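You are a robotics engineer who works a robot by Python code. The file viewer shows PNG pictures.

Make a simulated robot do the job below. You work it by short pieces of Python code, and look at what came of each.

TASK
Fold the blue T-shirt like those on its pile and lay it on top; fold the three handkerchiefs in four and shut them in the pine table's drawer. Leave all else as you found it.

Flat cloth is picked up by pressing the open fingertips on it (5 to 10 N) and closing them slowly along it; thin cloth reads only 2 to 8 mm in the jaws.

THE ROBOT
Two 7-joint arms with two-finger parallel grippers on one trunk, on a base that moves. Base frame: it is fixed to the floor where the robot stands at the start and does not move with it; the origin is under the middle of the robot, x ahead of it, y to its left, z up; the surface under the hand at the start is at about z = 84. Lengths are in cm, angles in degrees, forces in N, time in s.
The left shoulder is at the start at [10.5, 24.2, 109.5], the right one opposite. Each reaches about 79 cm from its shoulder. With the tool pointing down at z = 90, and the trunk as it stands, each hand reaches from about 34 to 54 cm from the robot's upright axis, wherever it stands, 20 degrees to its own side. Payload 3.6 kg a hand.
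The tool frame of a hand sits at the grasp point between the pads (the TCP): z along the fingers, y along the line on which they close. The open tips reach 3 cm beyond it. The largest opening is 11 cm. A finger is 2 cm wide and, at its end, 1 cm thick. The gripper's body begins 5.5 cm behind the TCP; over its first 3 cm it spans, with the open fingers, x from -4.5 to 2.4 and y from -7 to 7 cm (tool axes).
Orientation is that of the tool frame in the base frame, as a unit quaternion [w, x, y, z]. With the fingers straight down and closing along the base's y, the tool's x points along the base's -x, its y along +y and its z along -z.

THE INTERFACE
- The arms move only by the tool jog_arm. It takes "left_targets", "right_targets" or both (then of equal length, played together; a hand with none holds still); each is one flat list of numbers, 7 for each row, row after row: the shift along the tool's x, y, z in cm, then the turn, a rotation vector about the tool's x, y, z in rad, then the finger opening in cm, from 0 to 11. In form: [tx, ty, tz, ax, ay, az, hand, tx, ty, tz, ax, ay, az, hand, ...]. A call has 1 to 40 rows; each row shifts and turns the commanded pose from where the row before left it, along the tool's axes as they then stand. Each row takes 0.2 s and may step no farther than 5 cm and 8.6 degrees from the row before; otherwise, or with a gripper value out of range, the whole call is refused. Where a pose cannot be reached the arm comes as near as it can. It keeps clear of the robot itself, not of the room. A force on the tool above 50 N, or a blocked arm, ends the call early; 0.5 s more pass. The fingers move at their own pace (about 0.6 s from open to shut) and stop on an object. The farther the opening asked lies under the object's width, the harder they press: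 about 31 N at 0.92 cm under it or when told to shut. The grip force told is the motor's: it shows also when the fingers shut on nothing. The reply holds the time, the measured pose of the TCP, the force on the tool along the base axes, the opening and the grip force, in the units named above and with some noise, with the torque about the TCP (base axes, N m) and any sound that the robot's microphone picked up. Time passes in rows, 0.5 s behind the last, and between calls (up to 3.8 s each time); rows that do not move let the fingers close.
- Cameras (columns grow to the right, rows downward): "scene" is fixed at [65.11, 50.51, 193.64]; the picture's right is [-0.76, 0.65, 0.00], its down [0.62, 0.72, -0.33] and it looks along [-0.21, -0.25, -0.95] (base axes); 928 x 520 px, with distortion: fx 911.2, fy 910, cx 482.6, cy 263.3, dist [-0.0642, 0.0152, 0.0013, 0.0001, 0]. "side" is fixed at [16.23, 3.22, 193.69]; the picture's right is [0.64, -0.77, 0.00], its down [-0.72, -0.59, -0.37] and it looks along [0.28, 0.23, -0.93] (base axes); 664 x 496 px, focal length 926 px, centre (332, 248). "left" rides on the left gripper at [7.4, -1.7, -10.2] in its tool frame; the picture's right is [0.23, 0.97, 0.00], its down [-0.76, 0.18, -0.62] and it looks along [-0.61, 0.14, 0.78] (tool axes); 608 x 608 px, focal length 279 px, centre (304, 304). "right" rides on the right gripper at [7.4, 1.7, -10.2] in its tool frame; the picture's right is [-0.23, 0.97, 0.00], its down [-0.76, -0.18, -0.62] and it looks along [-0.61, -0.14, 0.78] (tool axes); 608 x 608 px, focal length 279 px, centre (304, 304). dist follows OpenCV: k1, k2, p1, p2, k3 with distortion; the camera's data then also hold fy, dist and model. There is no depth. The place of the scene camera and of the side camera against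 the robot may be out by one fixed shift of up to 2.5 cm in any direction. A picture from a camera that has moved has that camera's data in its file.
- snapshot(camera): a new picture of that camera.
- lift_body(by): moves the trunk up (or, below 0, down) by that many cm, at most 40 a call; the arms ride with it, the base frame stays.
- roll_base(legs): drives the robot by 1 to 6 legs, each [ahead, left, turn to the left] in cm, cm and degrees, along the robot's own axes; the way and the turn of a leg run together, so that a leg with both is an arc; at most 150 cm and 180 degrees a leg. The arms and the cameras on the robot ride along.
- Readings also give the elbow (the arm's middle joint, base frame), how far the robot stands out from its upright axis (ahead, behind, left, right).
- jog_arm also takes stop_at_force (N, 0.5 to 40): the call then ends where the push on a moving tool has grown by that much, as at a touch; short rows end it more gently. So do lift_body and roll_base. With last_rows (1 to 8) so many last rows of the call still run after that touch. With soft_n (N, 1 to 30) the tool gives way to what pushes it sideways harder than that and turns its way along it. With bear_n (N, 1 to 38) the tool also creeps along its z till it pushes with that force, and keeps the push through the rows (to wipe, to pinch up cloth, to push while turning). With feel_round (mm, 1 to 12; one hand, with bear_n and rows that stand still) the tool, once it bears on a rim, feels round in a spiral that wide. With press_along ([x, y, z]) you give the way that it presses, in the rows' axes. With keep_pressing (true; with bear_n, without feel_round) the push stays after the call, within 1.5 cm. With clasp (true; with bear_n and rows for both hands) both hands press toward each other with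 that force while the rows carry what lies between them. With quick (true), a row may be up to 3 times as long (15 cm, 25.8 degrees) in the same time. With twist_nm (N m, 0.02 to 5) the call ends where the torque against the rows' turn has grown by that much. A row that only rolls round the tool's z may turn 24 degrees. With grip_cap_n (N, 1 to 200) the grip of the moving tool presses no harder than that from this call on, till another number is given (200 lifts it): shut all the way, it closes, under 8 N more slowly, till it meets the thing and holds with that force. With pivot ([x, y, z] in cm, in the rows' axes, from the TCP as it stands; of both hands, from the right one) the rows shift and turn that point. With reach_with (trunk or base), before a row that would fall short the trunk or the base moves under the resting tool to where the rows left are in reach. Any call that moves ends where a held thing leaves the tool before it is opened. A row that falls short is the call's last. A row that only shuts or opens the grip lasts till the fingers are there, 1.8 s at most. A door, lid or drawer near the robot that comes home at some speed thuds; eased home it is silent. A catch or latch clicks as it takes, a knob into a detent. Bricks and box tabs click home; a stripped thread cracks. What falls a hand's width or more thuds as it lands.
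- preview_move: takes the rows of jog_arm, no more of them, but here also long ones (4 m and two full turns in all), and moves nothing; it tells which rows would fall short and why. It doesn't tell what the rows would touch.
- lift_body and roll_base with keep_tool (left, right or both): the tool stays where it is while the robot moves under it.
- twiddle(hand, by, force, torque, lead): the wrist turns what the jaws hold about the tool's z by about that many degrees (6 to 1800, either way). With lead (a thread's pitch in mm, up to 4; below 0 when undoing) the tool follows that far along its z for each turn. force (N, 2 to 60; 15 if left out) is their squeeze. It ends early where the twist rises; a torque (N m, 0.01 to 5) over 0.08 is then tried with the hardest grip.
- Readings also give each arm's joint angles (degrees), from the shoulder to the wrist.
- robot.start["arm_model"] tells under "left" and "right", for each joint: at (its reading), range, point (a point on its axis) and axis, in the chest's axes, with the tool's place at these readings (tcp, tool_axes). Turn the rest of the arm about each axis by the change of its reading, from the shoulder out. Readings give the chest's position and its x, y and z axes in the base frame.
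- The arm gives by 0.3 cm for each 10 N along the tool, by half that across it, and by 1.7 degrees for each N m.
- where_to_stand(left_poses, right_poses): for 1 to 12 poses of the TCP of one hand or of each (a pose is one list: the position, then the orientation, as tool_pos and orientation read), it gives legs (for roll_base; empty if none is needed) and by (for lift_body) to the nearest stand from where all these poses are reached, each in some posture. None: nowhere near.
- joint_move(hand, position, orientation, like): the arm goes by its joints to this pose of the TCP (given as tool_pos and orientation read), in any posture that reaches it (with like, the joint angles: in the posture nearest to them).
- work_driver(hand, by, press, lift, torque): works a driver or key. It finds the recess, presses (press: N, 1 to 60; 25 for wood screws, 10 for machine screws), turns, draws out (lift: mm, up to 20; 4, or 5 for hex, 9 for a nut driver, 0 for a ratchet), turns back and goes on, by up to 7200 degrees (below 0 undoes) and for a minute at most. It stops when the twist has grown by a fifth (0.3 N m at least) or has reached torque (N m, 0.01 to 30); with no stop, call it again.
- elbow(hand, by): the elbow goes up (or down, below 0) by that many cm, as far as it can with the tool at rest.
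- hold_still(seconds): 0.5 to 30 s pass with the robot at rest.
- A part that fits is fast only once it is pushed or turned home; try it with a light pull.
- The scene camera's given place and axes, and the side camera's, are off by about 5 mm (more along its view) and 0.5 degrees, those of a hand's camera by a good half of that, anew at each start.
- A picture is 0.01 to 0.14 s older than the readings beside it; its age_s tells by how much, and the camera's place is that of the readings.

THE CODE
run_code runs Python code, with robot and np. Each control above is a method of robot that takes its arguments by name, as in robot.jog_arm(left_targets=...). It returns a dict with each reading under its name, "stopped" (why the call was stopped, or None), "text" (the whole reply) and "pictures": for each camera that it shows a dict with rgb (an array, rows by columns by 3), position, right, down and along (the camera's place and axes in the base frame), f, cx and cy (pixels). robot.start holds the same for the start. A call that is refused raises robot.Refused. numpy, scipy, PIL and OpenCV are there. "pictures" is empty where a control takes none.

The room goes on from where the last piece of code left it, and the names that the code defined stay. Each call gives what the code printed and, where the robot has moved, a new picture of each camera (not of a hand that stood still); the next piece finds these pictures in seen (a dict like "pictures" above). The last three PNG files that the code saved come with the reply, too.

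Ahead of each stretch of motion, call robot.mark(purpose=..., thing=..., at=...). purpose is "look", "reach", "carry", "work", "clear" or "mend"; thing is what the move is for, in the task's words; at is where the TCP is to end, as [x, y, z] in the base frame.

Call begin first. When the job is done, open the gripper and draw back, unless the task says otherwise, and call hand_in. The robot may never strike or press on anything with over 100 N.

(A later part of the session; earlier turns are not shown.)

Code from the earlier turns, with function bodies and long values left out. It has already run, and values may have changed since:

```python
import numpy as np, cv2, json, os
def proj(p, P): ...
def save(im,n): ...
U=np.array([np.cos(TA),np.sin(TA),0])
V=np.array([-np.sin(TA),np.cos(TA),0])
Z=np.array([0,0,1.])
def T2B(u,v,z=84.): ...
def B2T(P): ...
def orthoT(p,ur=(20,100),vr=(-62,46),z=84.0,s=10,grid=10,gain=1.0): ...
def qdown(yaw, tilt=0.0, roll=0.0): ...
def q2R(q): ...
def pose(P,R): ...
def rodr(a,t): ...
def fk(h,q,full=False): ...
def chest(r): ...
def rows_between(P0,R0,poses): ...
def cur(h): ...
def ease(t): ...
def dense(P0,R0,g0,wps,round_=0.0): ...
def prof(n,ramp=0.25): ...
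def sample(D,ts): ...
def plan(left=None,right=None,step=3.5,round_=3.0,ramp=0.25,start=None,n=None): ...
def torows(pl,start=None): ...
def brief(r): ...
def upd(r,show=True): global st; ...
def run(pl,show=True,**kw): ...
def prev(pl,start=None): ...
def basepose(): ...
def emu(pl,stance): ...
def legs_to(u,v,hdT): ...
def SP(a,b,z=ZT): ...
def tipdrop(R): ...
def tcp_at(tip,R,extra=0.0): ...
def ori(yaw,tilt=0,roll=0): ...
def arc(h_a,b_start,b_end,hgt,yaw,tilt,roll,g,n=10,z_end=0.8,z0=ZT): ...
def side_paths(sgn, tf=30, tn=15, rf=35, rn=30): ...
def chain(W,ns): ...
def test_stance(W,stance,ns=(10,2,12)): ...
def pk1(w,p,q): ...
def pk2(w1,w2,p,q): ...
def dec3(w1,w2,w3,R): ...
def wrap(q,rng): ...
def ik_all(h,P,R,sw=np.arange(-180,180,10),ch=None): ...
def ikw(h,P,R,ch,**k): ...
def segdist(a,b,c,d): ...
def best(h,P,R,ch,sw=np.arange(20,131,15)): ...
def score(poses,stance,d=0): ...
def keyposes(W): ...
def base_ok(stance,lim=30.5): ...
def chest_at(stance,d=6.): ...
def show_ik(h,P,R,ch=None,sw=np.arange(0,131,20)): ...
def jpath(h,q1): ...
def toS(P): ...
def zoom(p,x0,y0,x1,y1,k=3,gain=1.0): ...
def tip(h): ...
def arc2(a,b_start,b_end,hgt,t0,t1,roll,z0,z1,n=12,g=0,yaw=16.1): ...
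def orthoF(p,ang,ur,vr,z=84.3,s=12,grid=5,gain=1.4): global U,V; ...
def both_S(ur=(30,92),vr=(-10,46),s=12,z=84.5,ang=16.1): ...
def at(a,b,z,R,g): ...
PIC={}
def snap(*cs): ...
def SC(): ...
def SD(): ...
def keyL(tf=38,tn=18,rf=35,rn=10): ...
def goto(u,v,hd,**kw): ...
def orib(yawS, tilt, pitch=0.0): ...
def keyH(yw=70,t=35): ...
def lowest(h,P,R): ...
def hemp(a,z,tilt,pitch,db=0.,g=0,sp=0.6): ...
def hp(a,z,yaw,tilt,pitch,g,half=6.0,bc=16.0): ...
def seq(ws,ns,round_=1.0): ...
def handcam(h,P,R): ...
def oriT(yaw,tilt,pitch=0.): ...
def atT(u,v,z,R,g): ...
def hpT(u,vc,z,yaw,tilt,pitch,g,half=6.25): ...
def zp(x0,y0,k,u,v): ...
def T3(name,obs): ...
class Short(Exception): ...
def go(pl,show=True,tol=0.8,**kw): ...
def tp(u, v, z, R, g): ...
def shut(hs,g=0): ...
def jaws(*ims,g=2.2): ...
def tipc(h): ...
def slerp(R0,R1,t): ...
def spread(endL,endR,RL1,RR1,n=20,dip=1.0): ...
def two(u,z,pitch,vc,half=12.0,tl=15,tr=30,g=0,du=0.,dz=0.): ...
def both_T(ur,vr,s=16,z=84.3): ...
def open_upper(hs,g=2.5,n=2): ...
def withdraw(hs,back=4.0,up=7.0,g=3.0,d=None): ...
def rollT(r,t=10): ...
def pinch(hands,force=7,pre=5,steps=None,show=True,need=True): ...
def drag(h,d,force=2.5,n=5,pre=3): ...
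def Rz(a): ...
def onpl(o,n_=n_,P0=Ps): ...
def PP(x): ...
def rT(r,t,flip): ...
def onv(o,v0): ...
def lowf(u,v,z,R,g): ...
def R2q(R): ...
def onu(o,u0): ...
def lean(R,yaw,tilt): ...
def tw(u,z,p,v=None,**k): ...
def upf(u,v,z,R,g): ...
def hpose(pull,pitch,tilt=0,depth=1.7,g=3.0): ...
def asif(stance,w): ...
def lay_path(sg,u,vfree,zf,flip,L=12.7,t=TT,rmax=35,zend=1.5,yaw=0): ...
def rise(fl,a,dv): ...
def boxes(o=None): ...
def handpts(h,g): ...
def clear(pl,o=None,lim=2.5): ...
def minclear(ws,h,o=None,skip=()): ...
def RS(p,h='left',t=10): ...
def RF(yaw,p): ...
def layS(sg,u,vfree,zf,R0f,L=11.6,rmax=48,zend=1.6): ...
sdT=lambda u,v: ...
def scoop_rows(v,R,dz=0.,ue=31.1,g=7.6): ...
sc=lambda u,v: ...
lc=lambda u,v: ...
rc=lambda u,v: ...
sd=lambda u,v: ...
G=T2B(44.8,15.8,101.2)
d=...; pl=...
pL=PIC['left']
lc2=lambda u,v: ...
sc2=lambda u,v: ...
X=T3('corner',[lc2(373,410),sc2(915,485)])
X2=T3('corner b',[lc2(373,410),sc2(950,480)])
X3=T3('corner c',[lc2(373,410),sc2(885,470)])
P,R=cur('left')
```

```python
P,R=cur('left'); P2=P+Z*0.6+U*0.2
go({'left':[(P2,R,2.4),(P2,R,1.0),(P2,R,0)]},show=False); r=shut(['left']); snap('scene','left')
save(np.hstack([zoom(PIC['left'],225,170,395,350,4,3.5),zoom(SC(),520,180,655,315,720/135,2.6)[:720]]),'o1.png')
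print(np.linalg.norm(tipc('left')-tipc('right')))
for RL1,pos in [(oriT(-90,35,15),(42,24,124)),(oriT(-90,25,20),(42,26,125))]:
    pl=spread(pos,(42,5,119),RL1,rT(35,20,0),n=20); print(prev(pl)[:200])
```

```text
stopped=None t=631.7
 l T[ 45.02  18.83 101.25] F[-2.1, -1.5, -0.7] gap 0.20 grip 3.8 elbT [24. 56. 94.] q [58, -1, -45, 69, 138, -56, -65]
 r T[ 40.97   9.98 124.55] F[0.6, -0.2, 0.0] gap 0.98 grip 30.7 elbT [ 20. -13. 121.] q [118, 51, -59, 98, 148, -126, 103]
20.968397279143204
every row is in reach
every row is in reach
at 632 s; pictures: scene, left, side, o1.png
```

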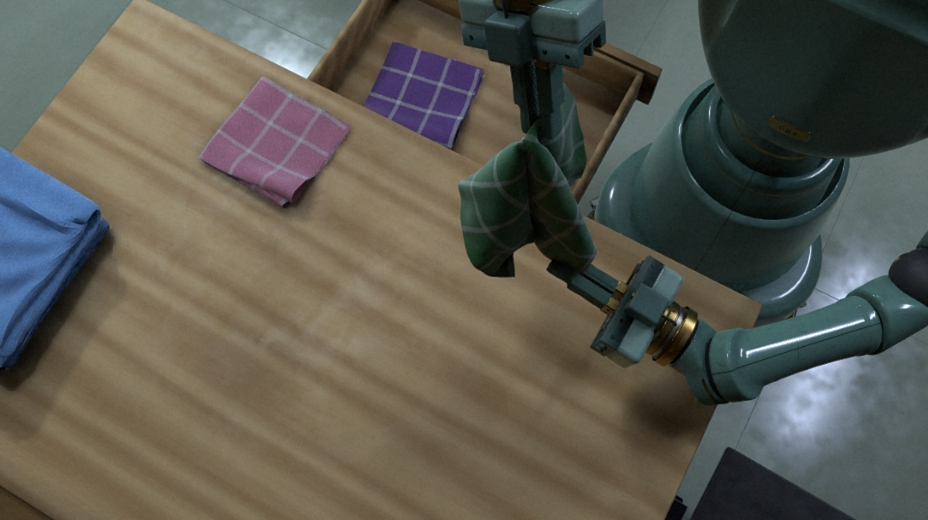

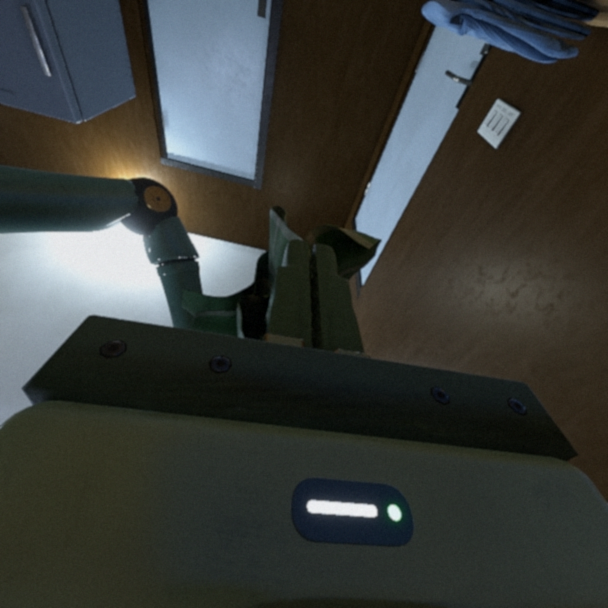

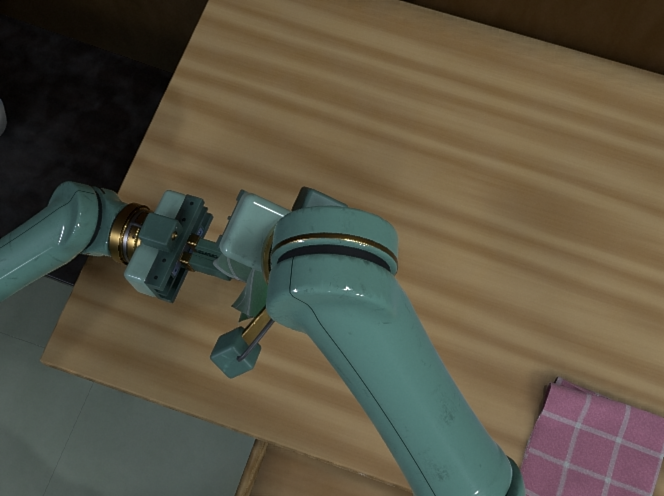

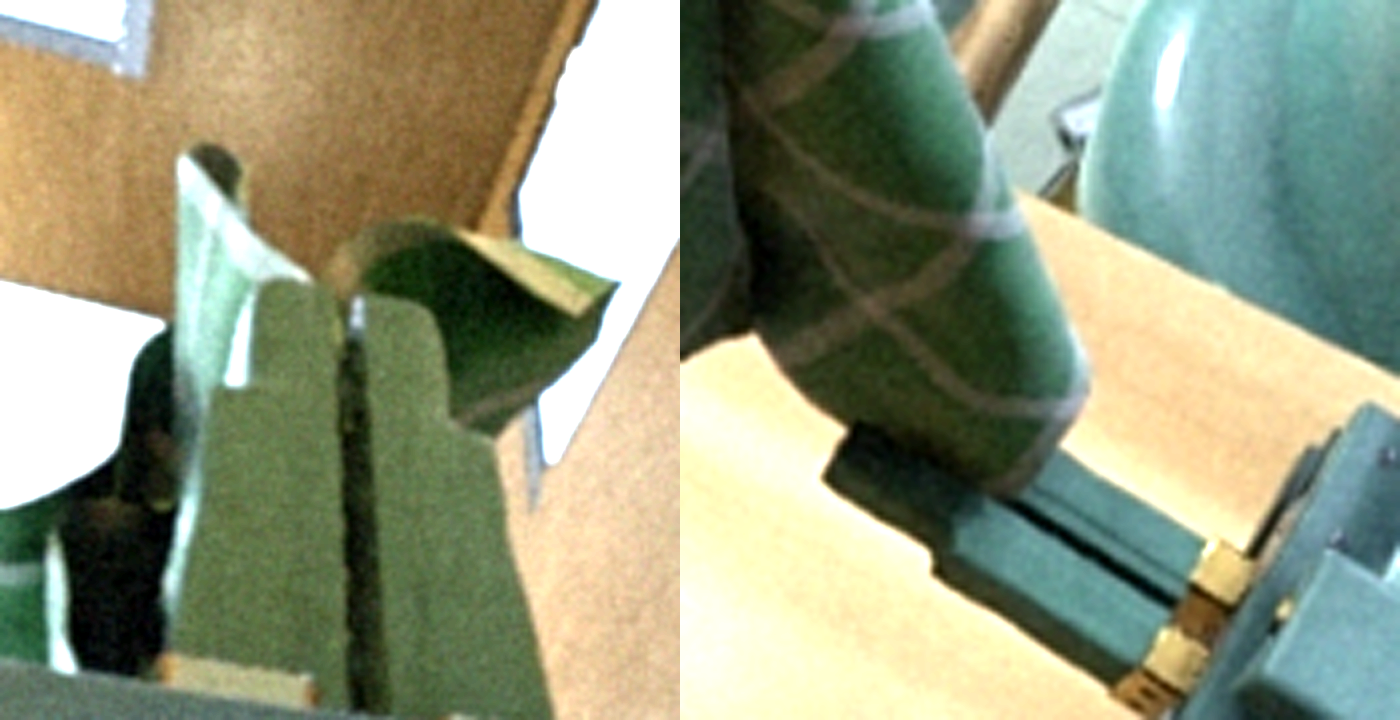

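```python
RL1=oriT(-90,25,15); RR1=rT(35,20,0)
robot.mark(purpose='mend',thing='green handkerchief',at=[float(x) for x in tp(42,24,127,RL1,0)[0]])
pl=spread((42,24,127),(42,6,118.5),RL1,RR1,n=20); r=go(pl)
if r['left_finger_gap']<0.08: raise Short('empty')
snap('scene','left'); im=zoom(PIC['left'],195,130,415,360,3,2.6)
P,R=cur('right'); RR=oriT(92,62)
robot.mark(purpose='clear',thing='green handkerchief',at=[float(x) for x in tp(42,4,106,RR,4)[0]])
p2=plan(right=[(P-V*2.5+Z*1.0,R,4.0),tp(42,1,113,slerp(R,RR,0.5),4),tp(42,4,106,RR,4)],n=14,start={'right':(P,R,3.0)})
pl={'right':[(P,R,3.0)]*2+p2['right']}
go(pl); upd(robot.hold_still(seconds=1.2),False); snap('scene','side','left','right'); save(np.hstack([im,zoom(PIC['left'],195,130,415,360,3,2.6)]),'o1.png')
```

```text
stopped=None t=636.2
 l T[ 41.26  25.16 129.57] F[-1.9, -0.6, -1.1] gap 0.20 grip 3.4 elbT [ 25.  55. 132.] q [136, 0, -78, 58, 147, -107, 7]
 r T[ 41.01   4.37 120.82] F[0.5, -0.6, 0.3] gap 0.97 grip 29.9 elbT [ 16. -17. 116.] q [104, 64, -50, 98, 148, -114, 87]
PREVIEW: right hand would fall short: row 14, 15 (row 14: joint 5 at its end (1 is at the shoulder); short by 0.3 cm and 3.0 degrees; another posture of the arm reaches the last pose; with reach_with the robot looks for a place from which the rows are in reach)
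Traceback (most recent call last):
  File "code231", line 10, in <module>
    go(pl); upd(robot.hold_still(seconds=1.2),False); snap('scene','side','left','right'); save(np.hstack([im,zoom(PIC['left'],195,130,415,360,3,2.6)]),'o1.png')
    ~~^^^^
  File "code55", line 5, in go
    if not t.startswith('every'): print('PREVIEW:',t); raise Short('not run')
                                                       ^^^^^^^^^^^^^^^^^^^^^^
Short: not run
at 637 s; pictures: scene, right, left, side
```

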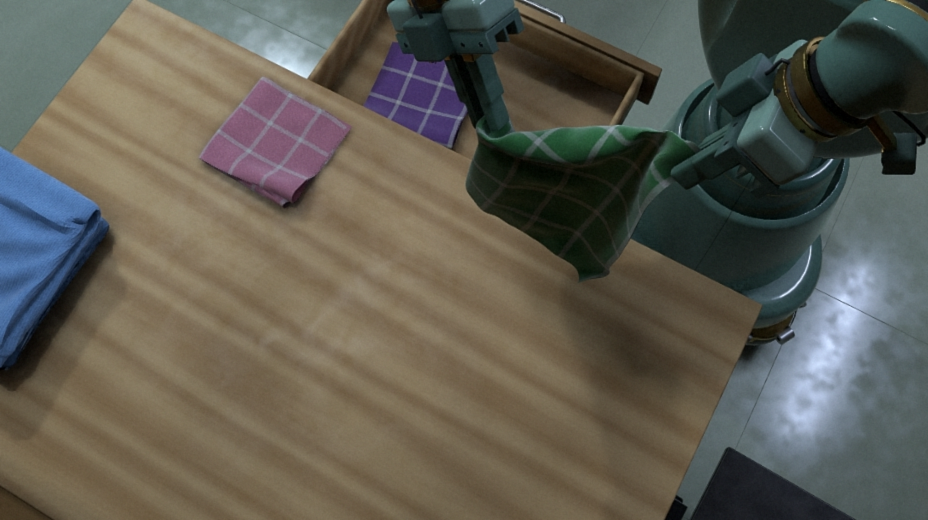

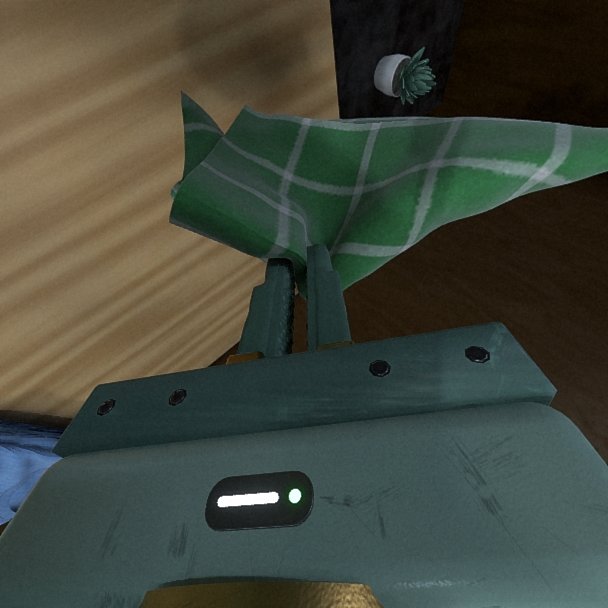

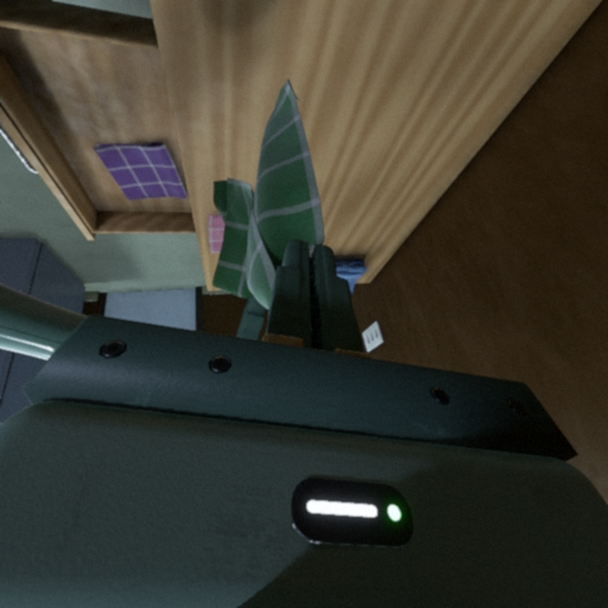

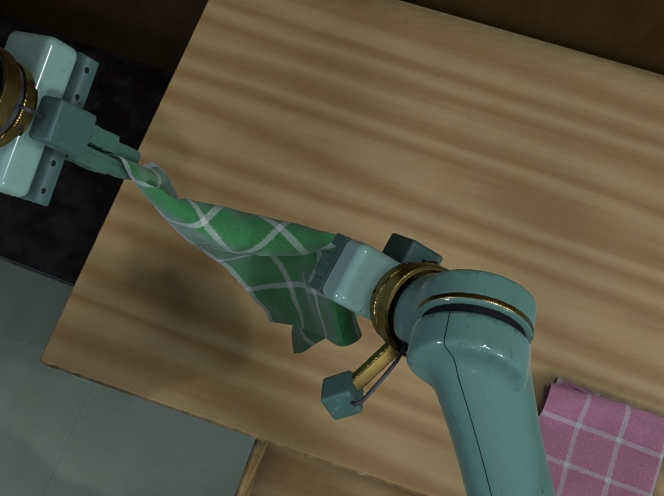

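```python
P,R=cur('right'); good=None
for yw,tl,pos in [(75,62,(40,7,106)),(65,62,(38,8,106)),(55,62,(36,9,106))]:
    RR=oriT(yw,tl)
    p2=plan(right=[(P-V*2.0+Z*1.0,R,4.0),tp(40,3,114,slerp(R,RR,0.5),4),tp(*pos,RR,4)],n=13,start={'right':(P,R,3.0)})
    pl={'right':[(P,R,3.0)]*3+p2['right']}; t=prev(pl); print(yw,t[:150])
    if t.startswith('every'): break
robot.mark(purpose='clear',thing='green handkerchief',at=[float(x) for x in pl['right'][-1][0]])
go(pl); upd(robot.hold_still(seconds=1.2),False); snap('scene','side','left','right')
```

```text
75 every row is in reach
stopped=None t=640.6
 l T[ 41.24  25.19 129.58] F[-1.8, -0.6, -1.0] gap 0.20 grip 4.1 elbT [ 25.  55. 132.] q [136, 0, -78, 58, 147, -107, 7]
 r T[ 39.22   4.45 107.48] F[0.5, -1.0, 0.7] gap 3.98 grip 0.1 elbT [  8. -20. 108.] q [51, 74, -25, 105, 153, -80, -31]
at 644 s; pictures: scene, right, side
```

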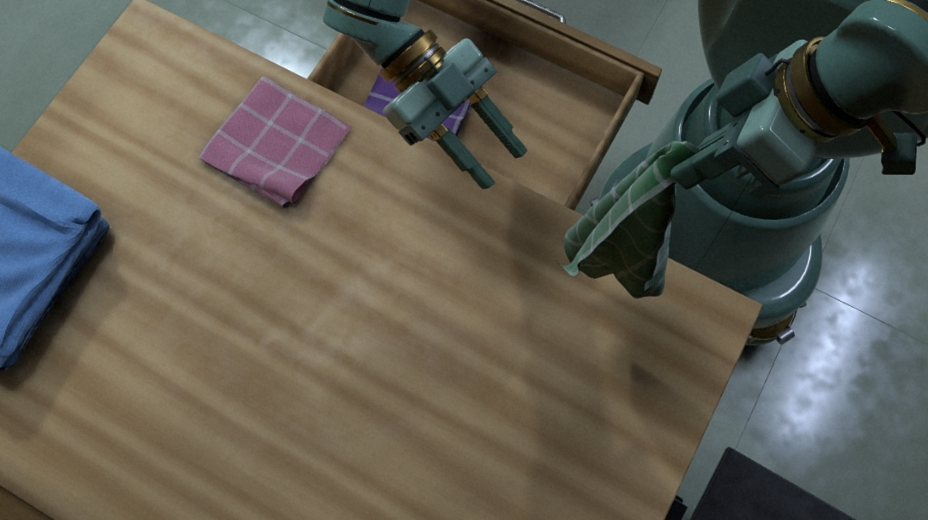

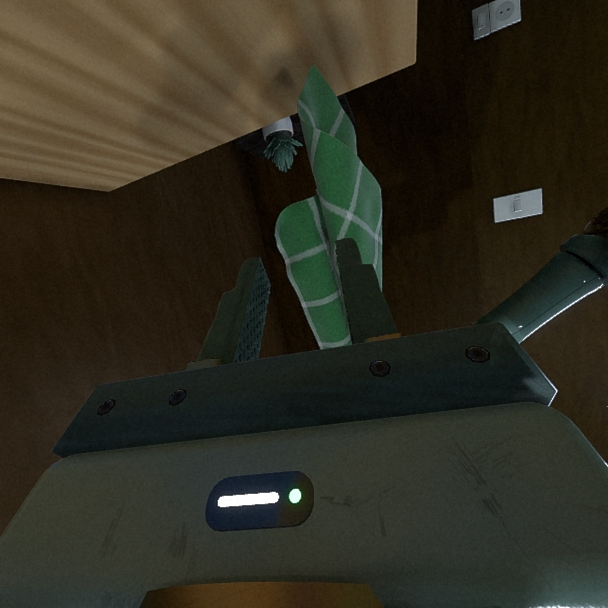

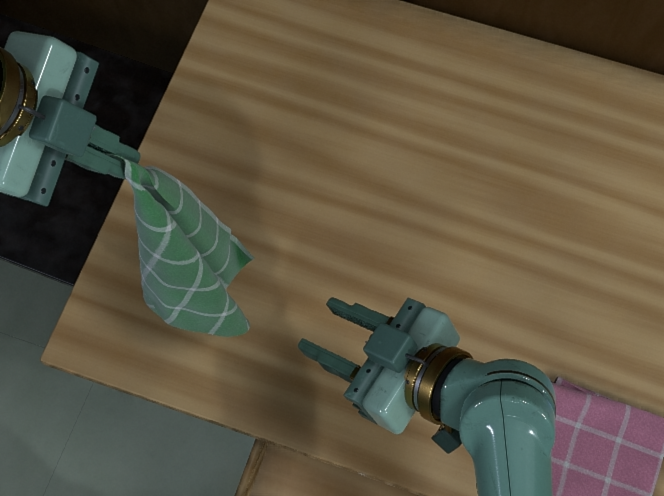

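```python
snap('scene','side','left','right')
save(np.hstack([zoom(SC(),545,130,705,310,4.5,2.6),zoom(SD(),110,150,270,330+10,810/190,1.6)[:810]]),'o1.png')
save(np.hstack([zoom(PIC['right'],250,50,410,360,3,2.2),zoom(PIC['left'],170,40,400,350,3,2.4)]),'o2.png')
```

```text
at 645 s; pictures: o1.png, o2.png
```

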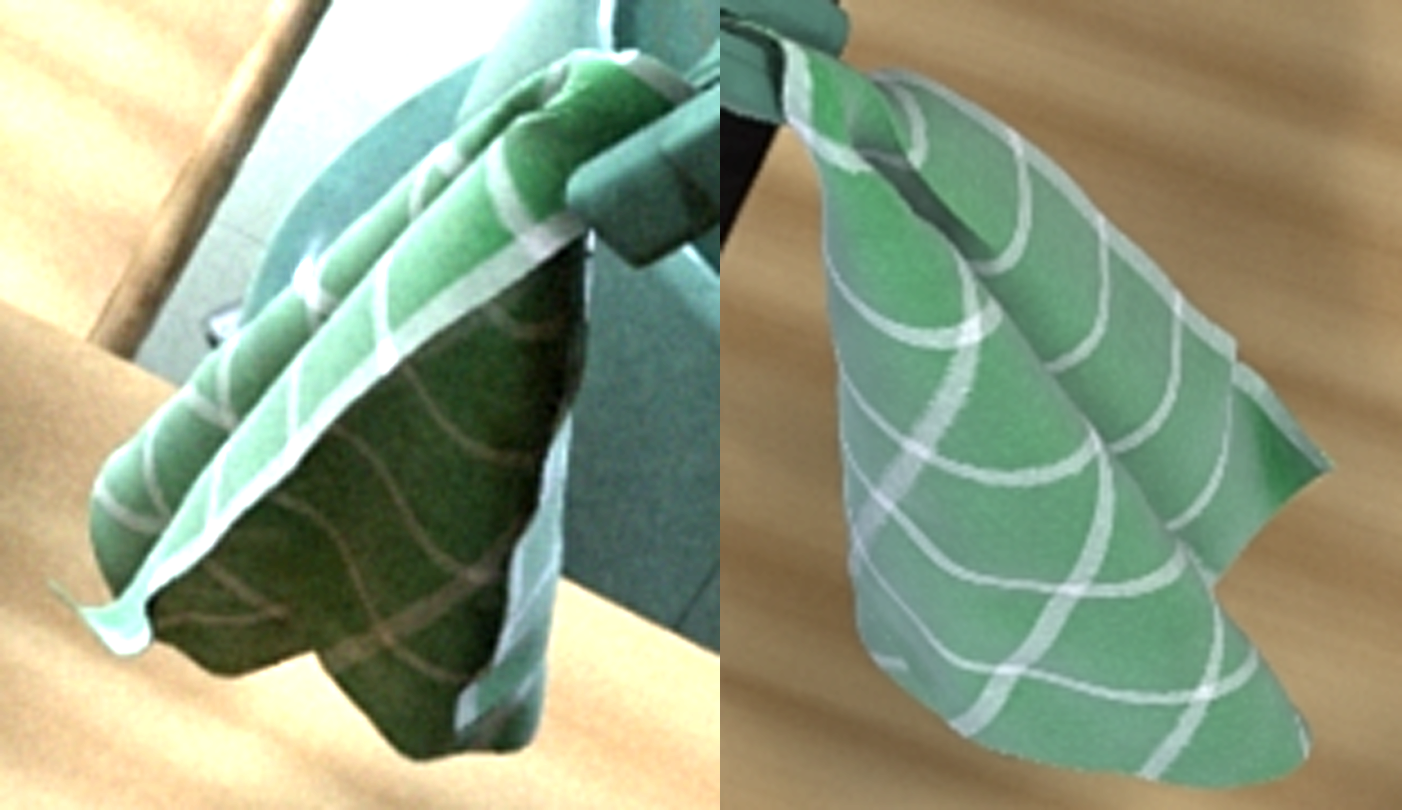

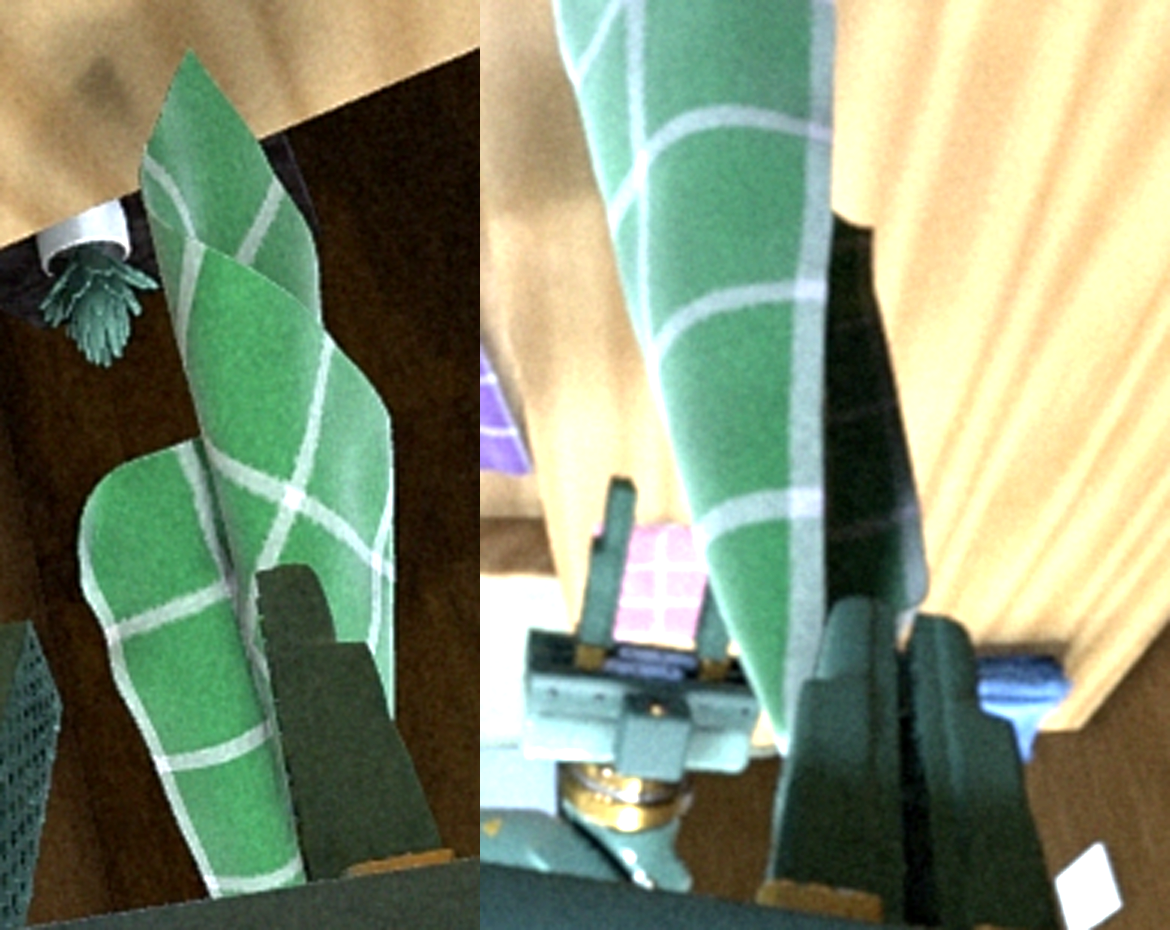

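```python
sc=lambda u,v:(SC(),)+zp(545,130,4.5,u,v); sd=lambda u,v:(SD(),)+zp(110,150,810/190,u-720,v); rc=lambda u,v:(PIC['right'],)+zp(250,50,3,u,v)
tipX=T3('tip',[sc(50,582),sd(1333,463)]); print('in right',(proj(PIC['right'],T2B(*tipX))-[250,50])*3)
T3('line1',[sc(150,585),sd(1232,348),rc(112,635)]); T3('line2',[sc(212,525),sd(1180,297),rc(162,768)])
T3('bend',[sc(135,652),sd(1245,370)]); T3('bend r',[sc(135,652),rc(84,560)])
T3('other hem',[sd(1213,582),rc(190,445)])
T3('bottom',[sc(420,758),rc(190,50)])
save(np.hstack([zoom(SC(),548,235,598,290,14,2.2),zoom(SD(),215,222,265,277,14,1.6)]),'o1.png'); save(zoom(PIC['right'],265,185,335,275,10,2.0),'o2.png')
```

```text
tip [ 45.6  16.1 103.9] [0.03 0.03]
in right [ 89.3787464  568.81291682]
line1 [ 46.2  18.6 106.4] [0.74 0.57 0.54]
line2 [ 45.7  19.3 111. ] [0.43 0.19 0.33]
bend [ 46.7  18.7 105.3] [0.05 0.05]
bend r [ 46.5  18.4 103.5] [0.41 0.41]
other hem [ 42.7  18.5 100.8] [0.08 0.08]
bottom [40.9 25.2 87.4] [1.29 1.29]
at 645 s; pictures: o1.png, o2.png
```

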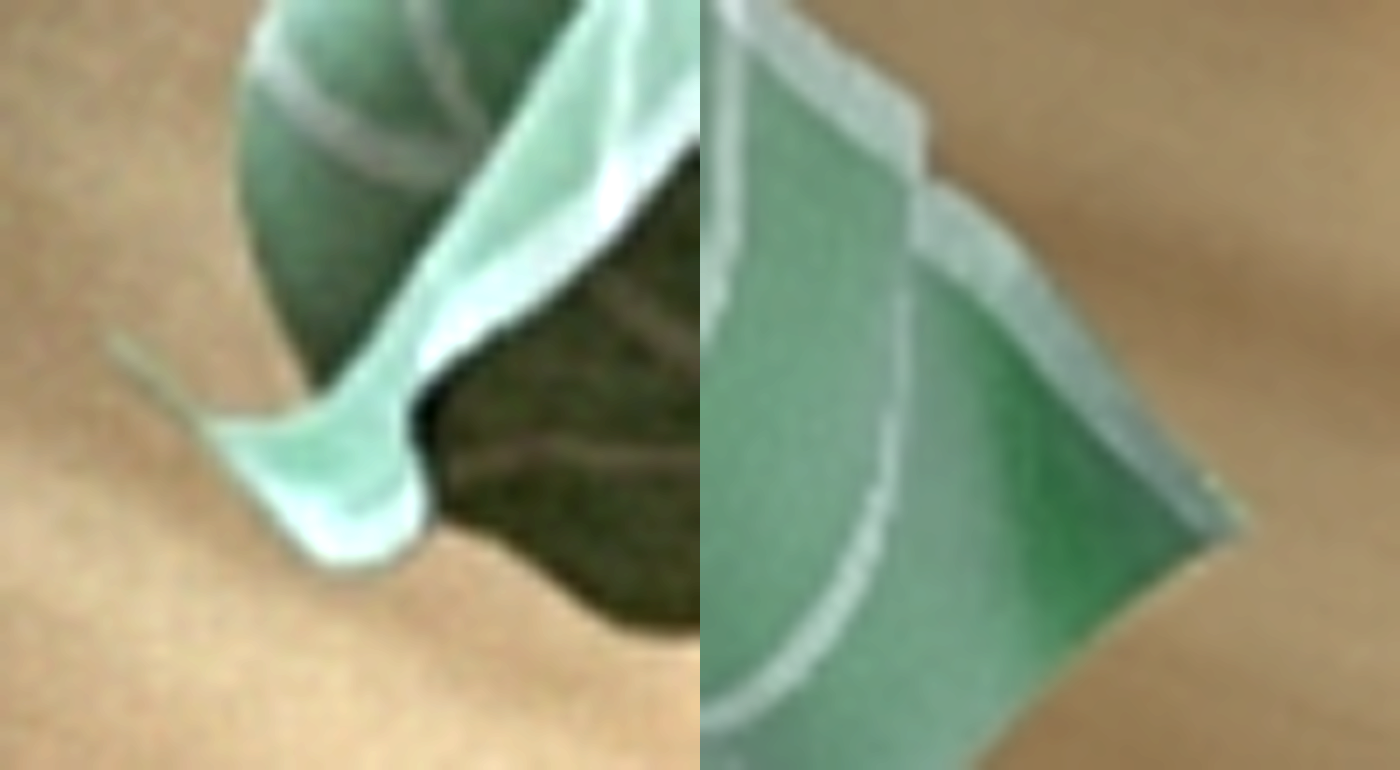

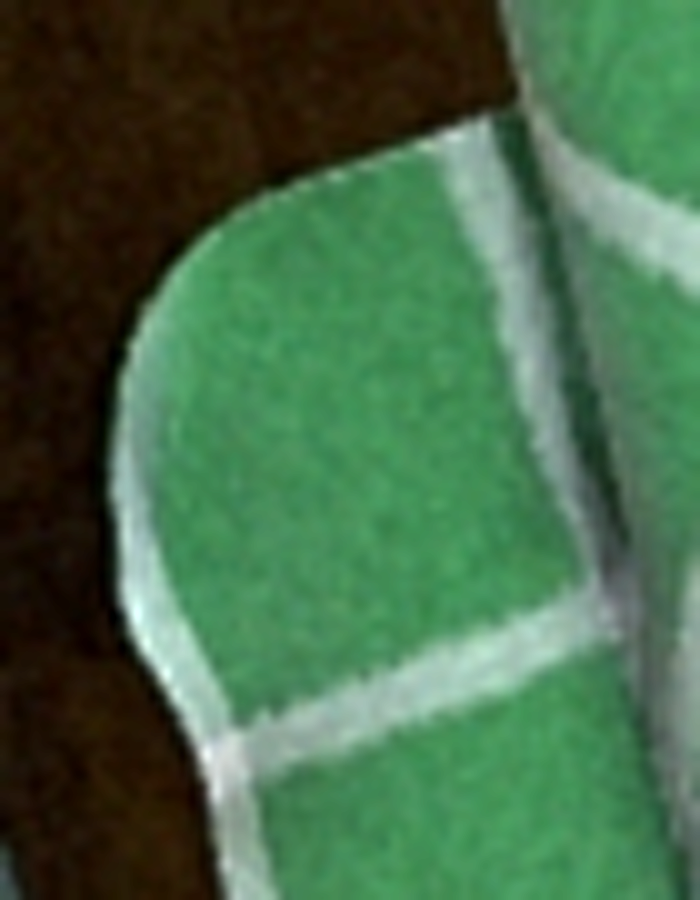

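```python
G=T2B(46.05,17.8,103.5)
for yw,tl in [(73,78),(70,70),(65,65)]:
    RR=oriT(yw,tl); d=RR[:,2]
    pl=plan(right=[(G-8*d,RR,3.2),(G-3*d,RR,3.2)],n=10,round_=2); t=prev(pl); print(yw,tl,t[:200],lowest('right',G-3*d,RR))
    if t.startswith('every'): break
robot.mark(purpose='mend',thing='green handkerchief, next corner',at=[float(x) for x in G-3*d])
go(pl); snap('scene','side','left','right')
save(np.hstack([zoom(SC(),525,225,605,295,9,2.2),zoom(SD(),210,220,290,290,9,1.6)]),'o1.png'); save(zoom(PIC['right'],215,170,395,350,4,2.2),'o2.png')
```

```text
73 78 every row is in reach (np.float64(102.9), np.float64(96.6), np.float64(103.1))
stopped=None t=647.4
 l T[ 41.26  25.19 129.57] F[-1.9, -0.8, -1.0] gap 0.20 grip 4.4 elbT [ 25.  55. 132.] q [136, 0, -78, 58, 147, -107, 7]
 r T[ 45.14  15.05 104.18] F[0.7, -1.9, 1.1] gap 3.37 grip 0.0 elbT [ 15. -14. 100.] q [50, 53, -29, 103, 138, -62, -37]
at 648 s; pictures: scene, right, side, o1.png, o2.png
```

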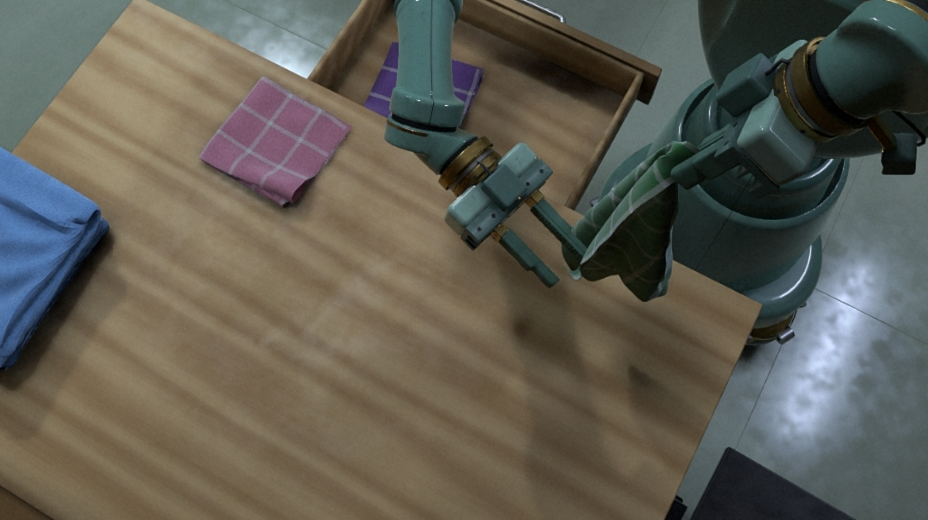

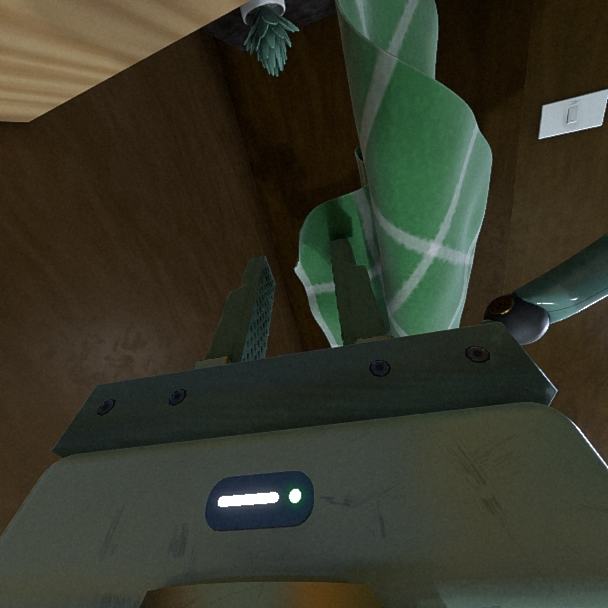

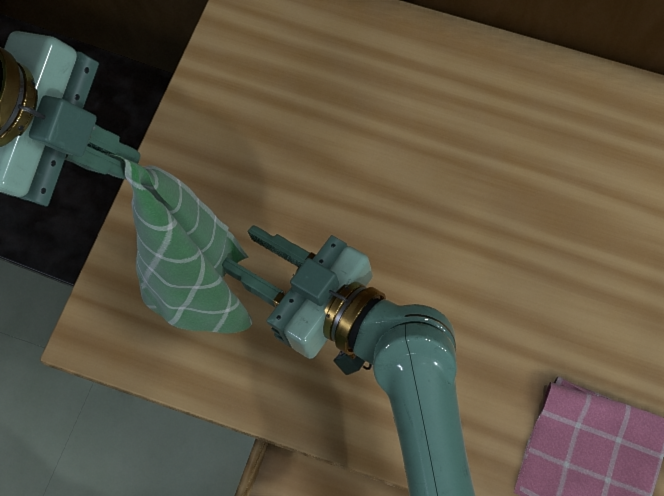

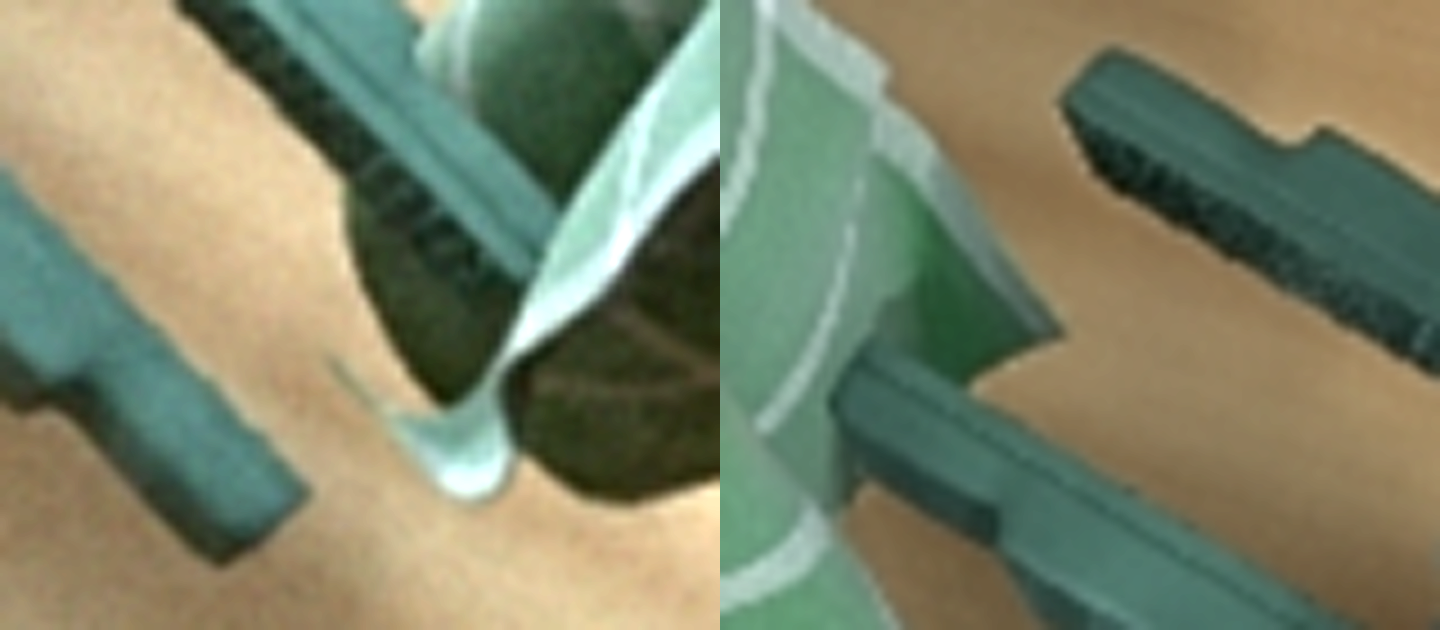

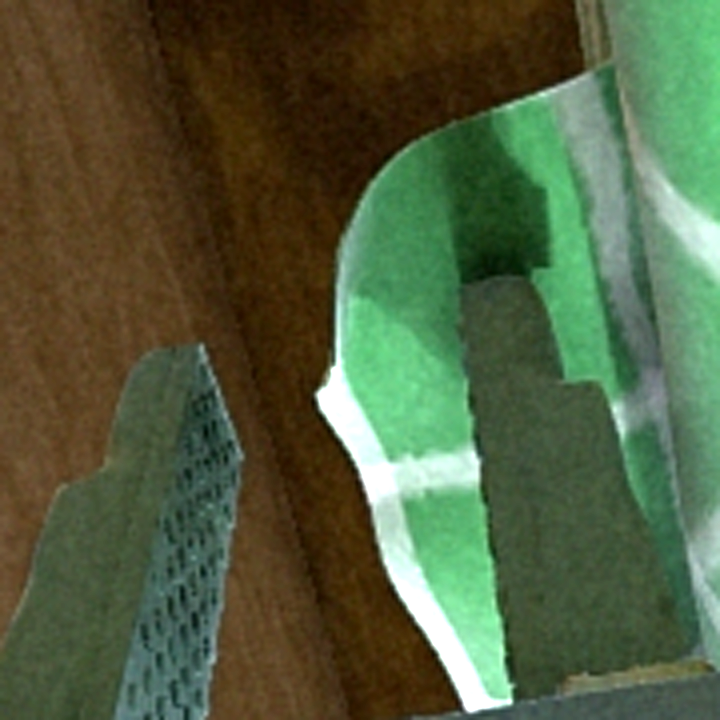

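```python
X=T3('tip',[(SC(),)+zp(525,225,9,325,352),(SD(),)+zp(210,220,9,345,333)]); X2=T3('tip r',[(SC(),)+zp(525,225,9,325,352),(PIC['right'],)+zp(215,170,4,318,398)])
P,R=cur('right')
for x in (X,X2): print('tool',(R.T@(T2B(*x)-P)).round(2))
X3=T3('bend',[(SC(),)+zp(525,225,9,475,498),(SD(),)+zp(210,220,9,200,125)]); print((R.T@(T2B(*X3)-P)).round(2))
```

```text
tip [ 45.7  16.8 103.6] [0.02 0.02]
tip r [ 46.   16.7 103.6] [0.22 0.22]
tool [ 0.22 -0.06  1.91]
tool [ 0.13 -0.3   1.92]
bend [ 47.   19.1 105. ] [0.15 0.15]
[-1.77 -0.66  4.13]
at 648 s; pictures: none, as the robot has not moved
```

```python
P,R=cur('right'); y=R[:,1]; d=R[:,2]
go({'right':[(P-y*0.3,R,2.0),(P-y*0.4+d*0.3,R,1.3),(P-y*0.4+d*0.7,R,1.3),(P-y*0.4+d*0.9,R,1.3),(P-y*0.4+d*0.9,R,0)]},show=False); r=shut(['right'])
snap('scene','side','right')
save(np.hstack([zoom(SC(),525,225,605,295,9,2.2),zoom(SD(),210,220,290,290,9,1.6)]),'o1.png'); save(zoom(PIC['right'],215,170,395,350,4,2.2),'o2.png')
print(np.linalg.norm(tipc('left')-tipc('right')))
```

```text
stopped=None t=650.0
 l T[ 41.26  25.19 129.57] F[-1.8, -0.7, -0.9] gap 0.20 grip 3.5 elbT [ 25.  55. 132.] q [136, 0, -78, 58, 147, -107, 7]
 r T[ 45.75  15.75 104.  ] F[0.8, -1.6, 0.6] gap 0.13 grip 31.0 elbT [ 15. -14.  99.] q [51, 52, -30, 102, 137, -62, -36]
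24.612449331251963
at 650 s; pictures: scene, right, side, o1.png, o2.png
```

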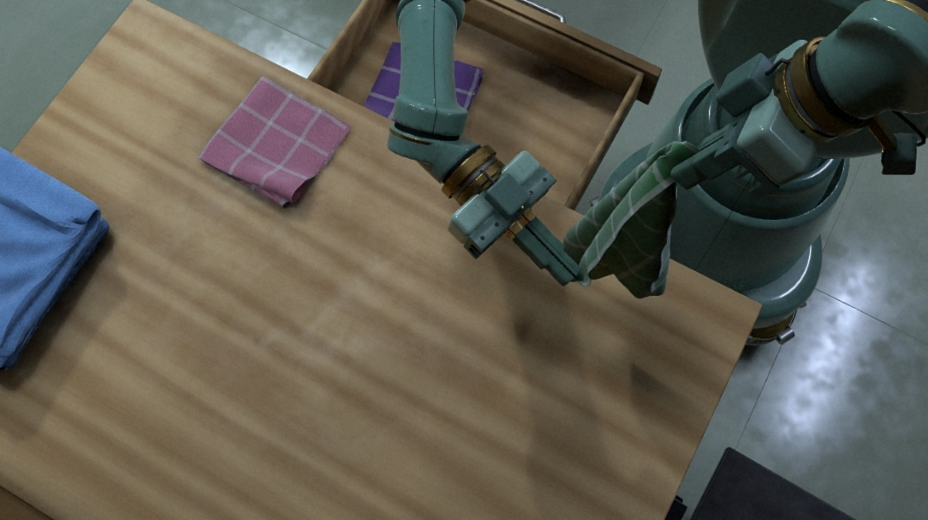

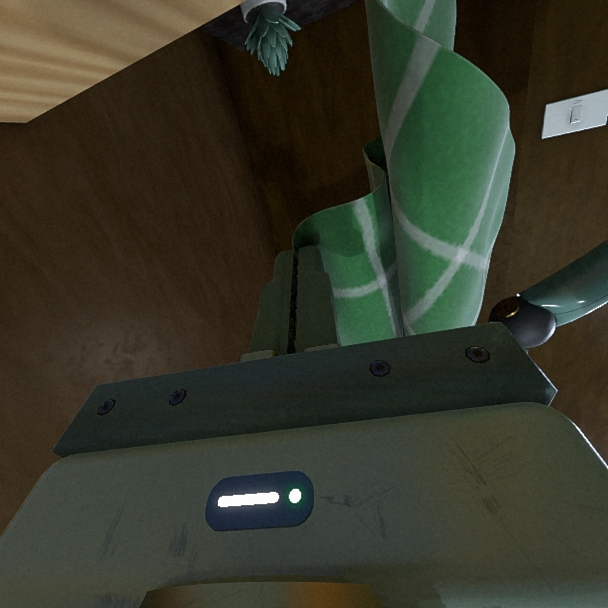

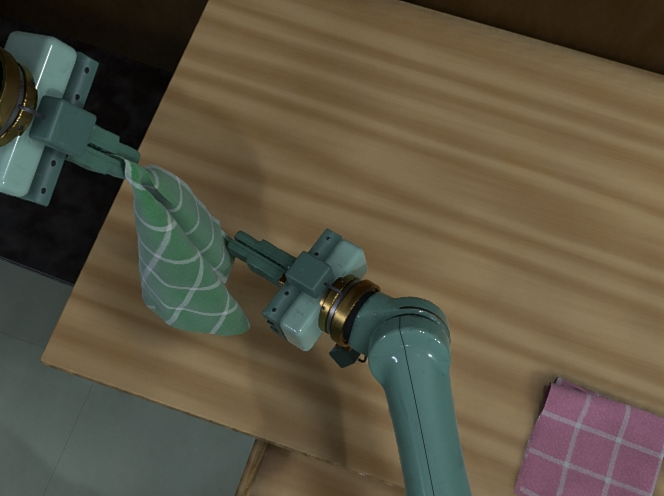

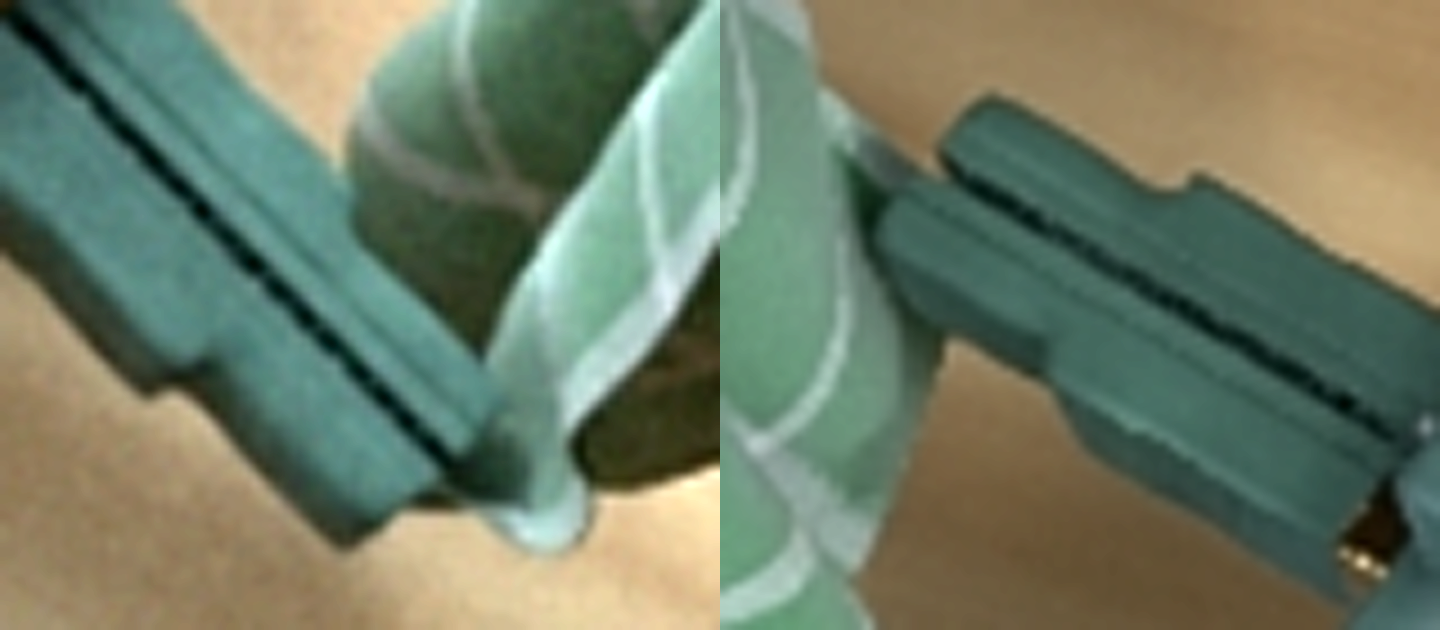

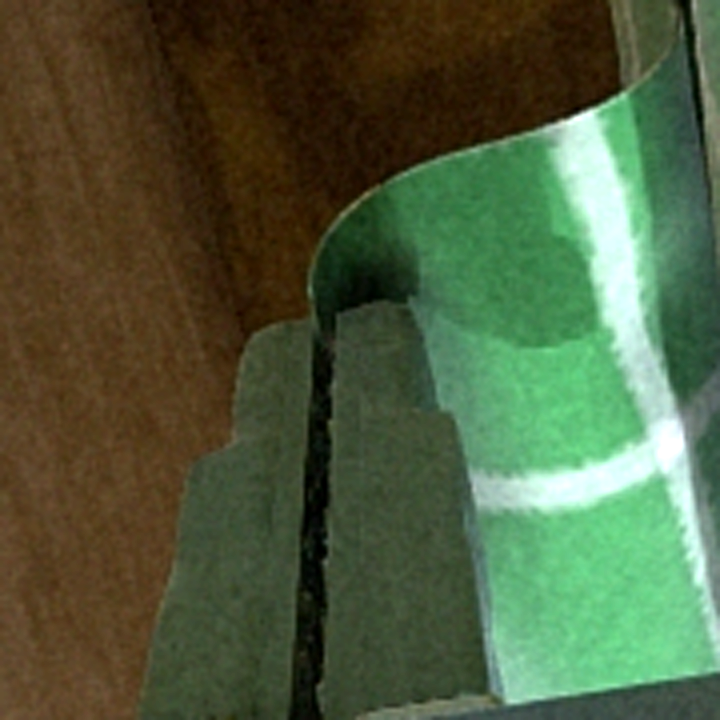

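```python
vc=27.5
for tl,tr in [(10,10),(10,20),(15,25)]:
    pl=spread((35,vc+12.7,116),(35,vc-12.7,116),oriT(-90,tl,10),oriT(90,tr,10),n=20); t=prev(pl); print(tl,tr,t[:200])
    if t.startswith('every'): break
robot.mark(purpose='mend',thing='green handkerchief',at=[float(x) for x in pl['left'][-1][0]])
go(pl); snap('scene','side','left','right'); save(zoom(SC(),520,40,880,380,3,2.8),'o2.png'); jaws(PIC['left']['rgb'],PIC['right']['rgb'])
```

```text
10 10 every row is in reach
stopped=None t=654.6
 l T[ 34.49  40.7  118.96] F[-0.5, -1.7, -0.5] gap 0.20 grip 4.1 elbT [ 23.  71. 130.] q [135, 29, -87, 103, 152, -109, 21]
 r T[ 34.46  14.26 118.89] F[-0.2, 1.4, 0.2] gap 0.11 grip 30.7 elbT [ 21. -12. 123.] q [122, 49, -69, 110, 160, -132, 27]
at 656 s; pictures: scene, right, left, side, o2.png, o1.png
```

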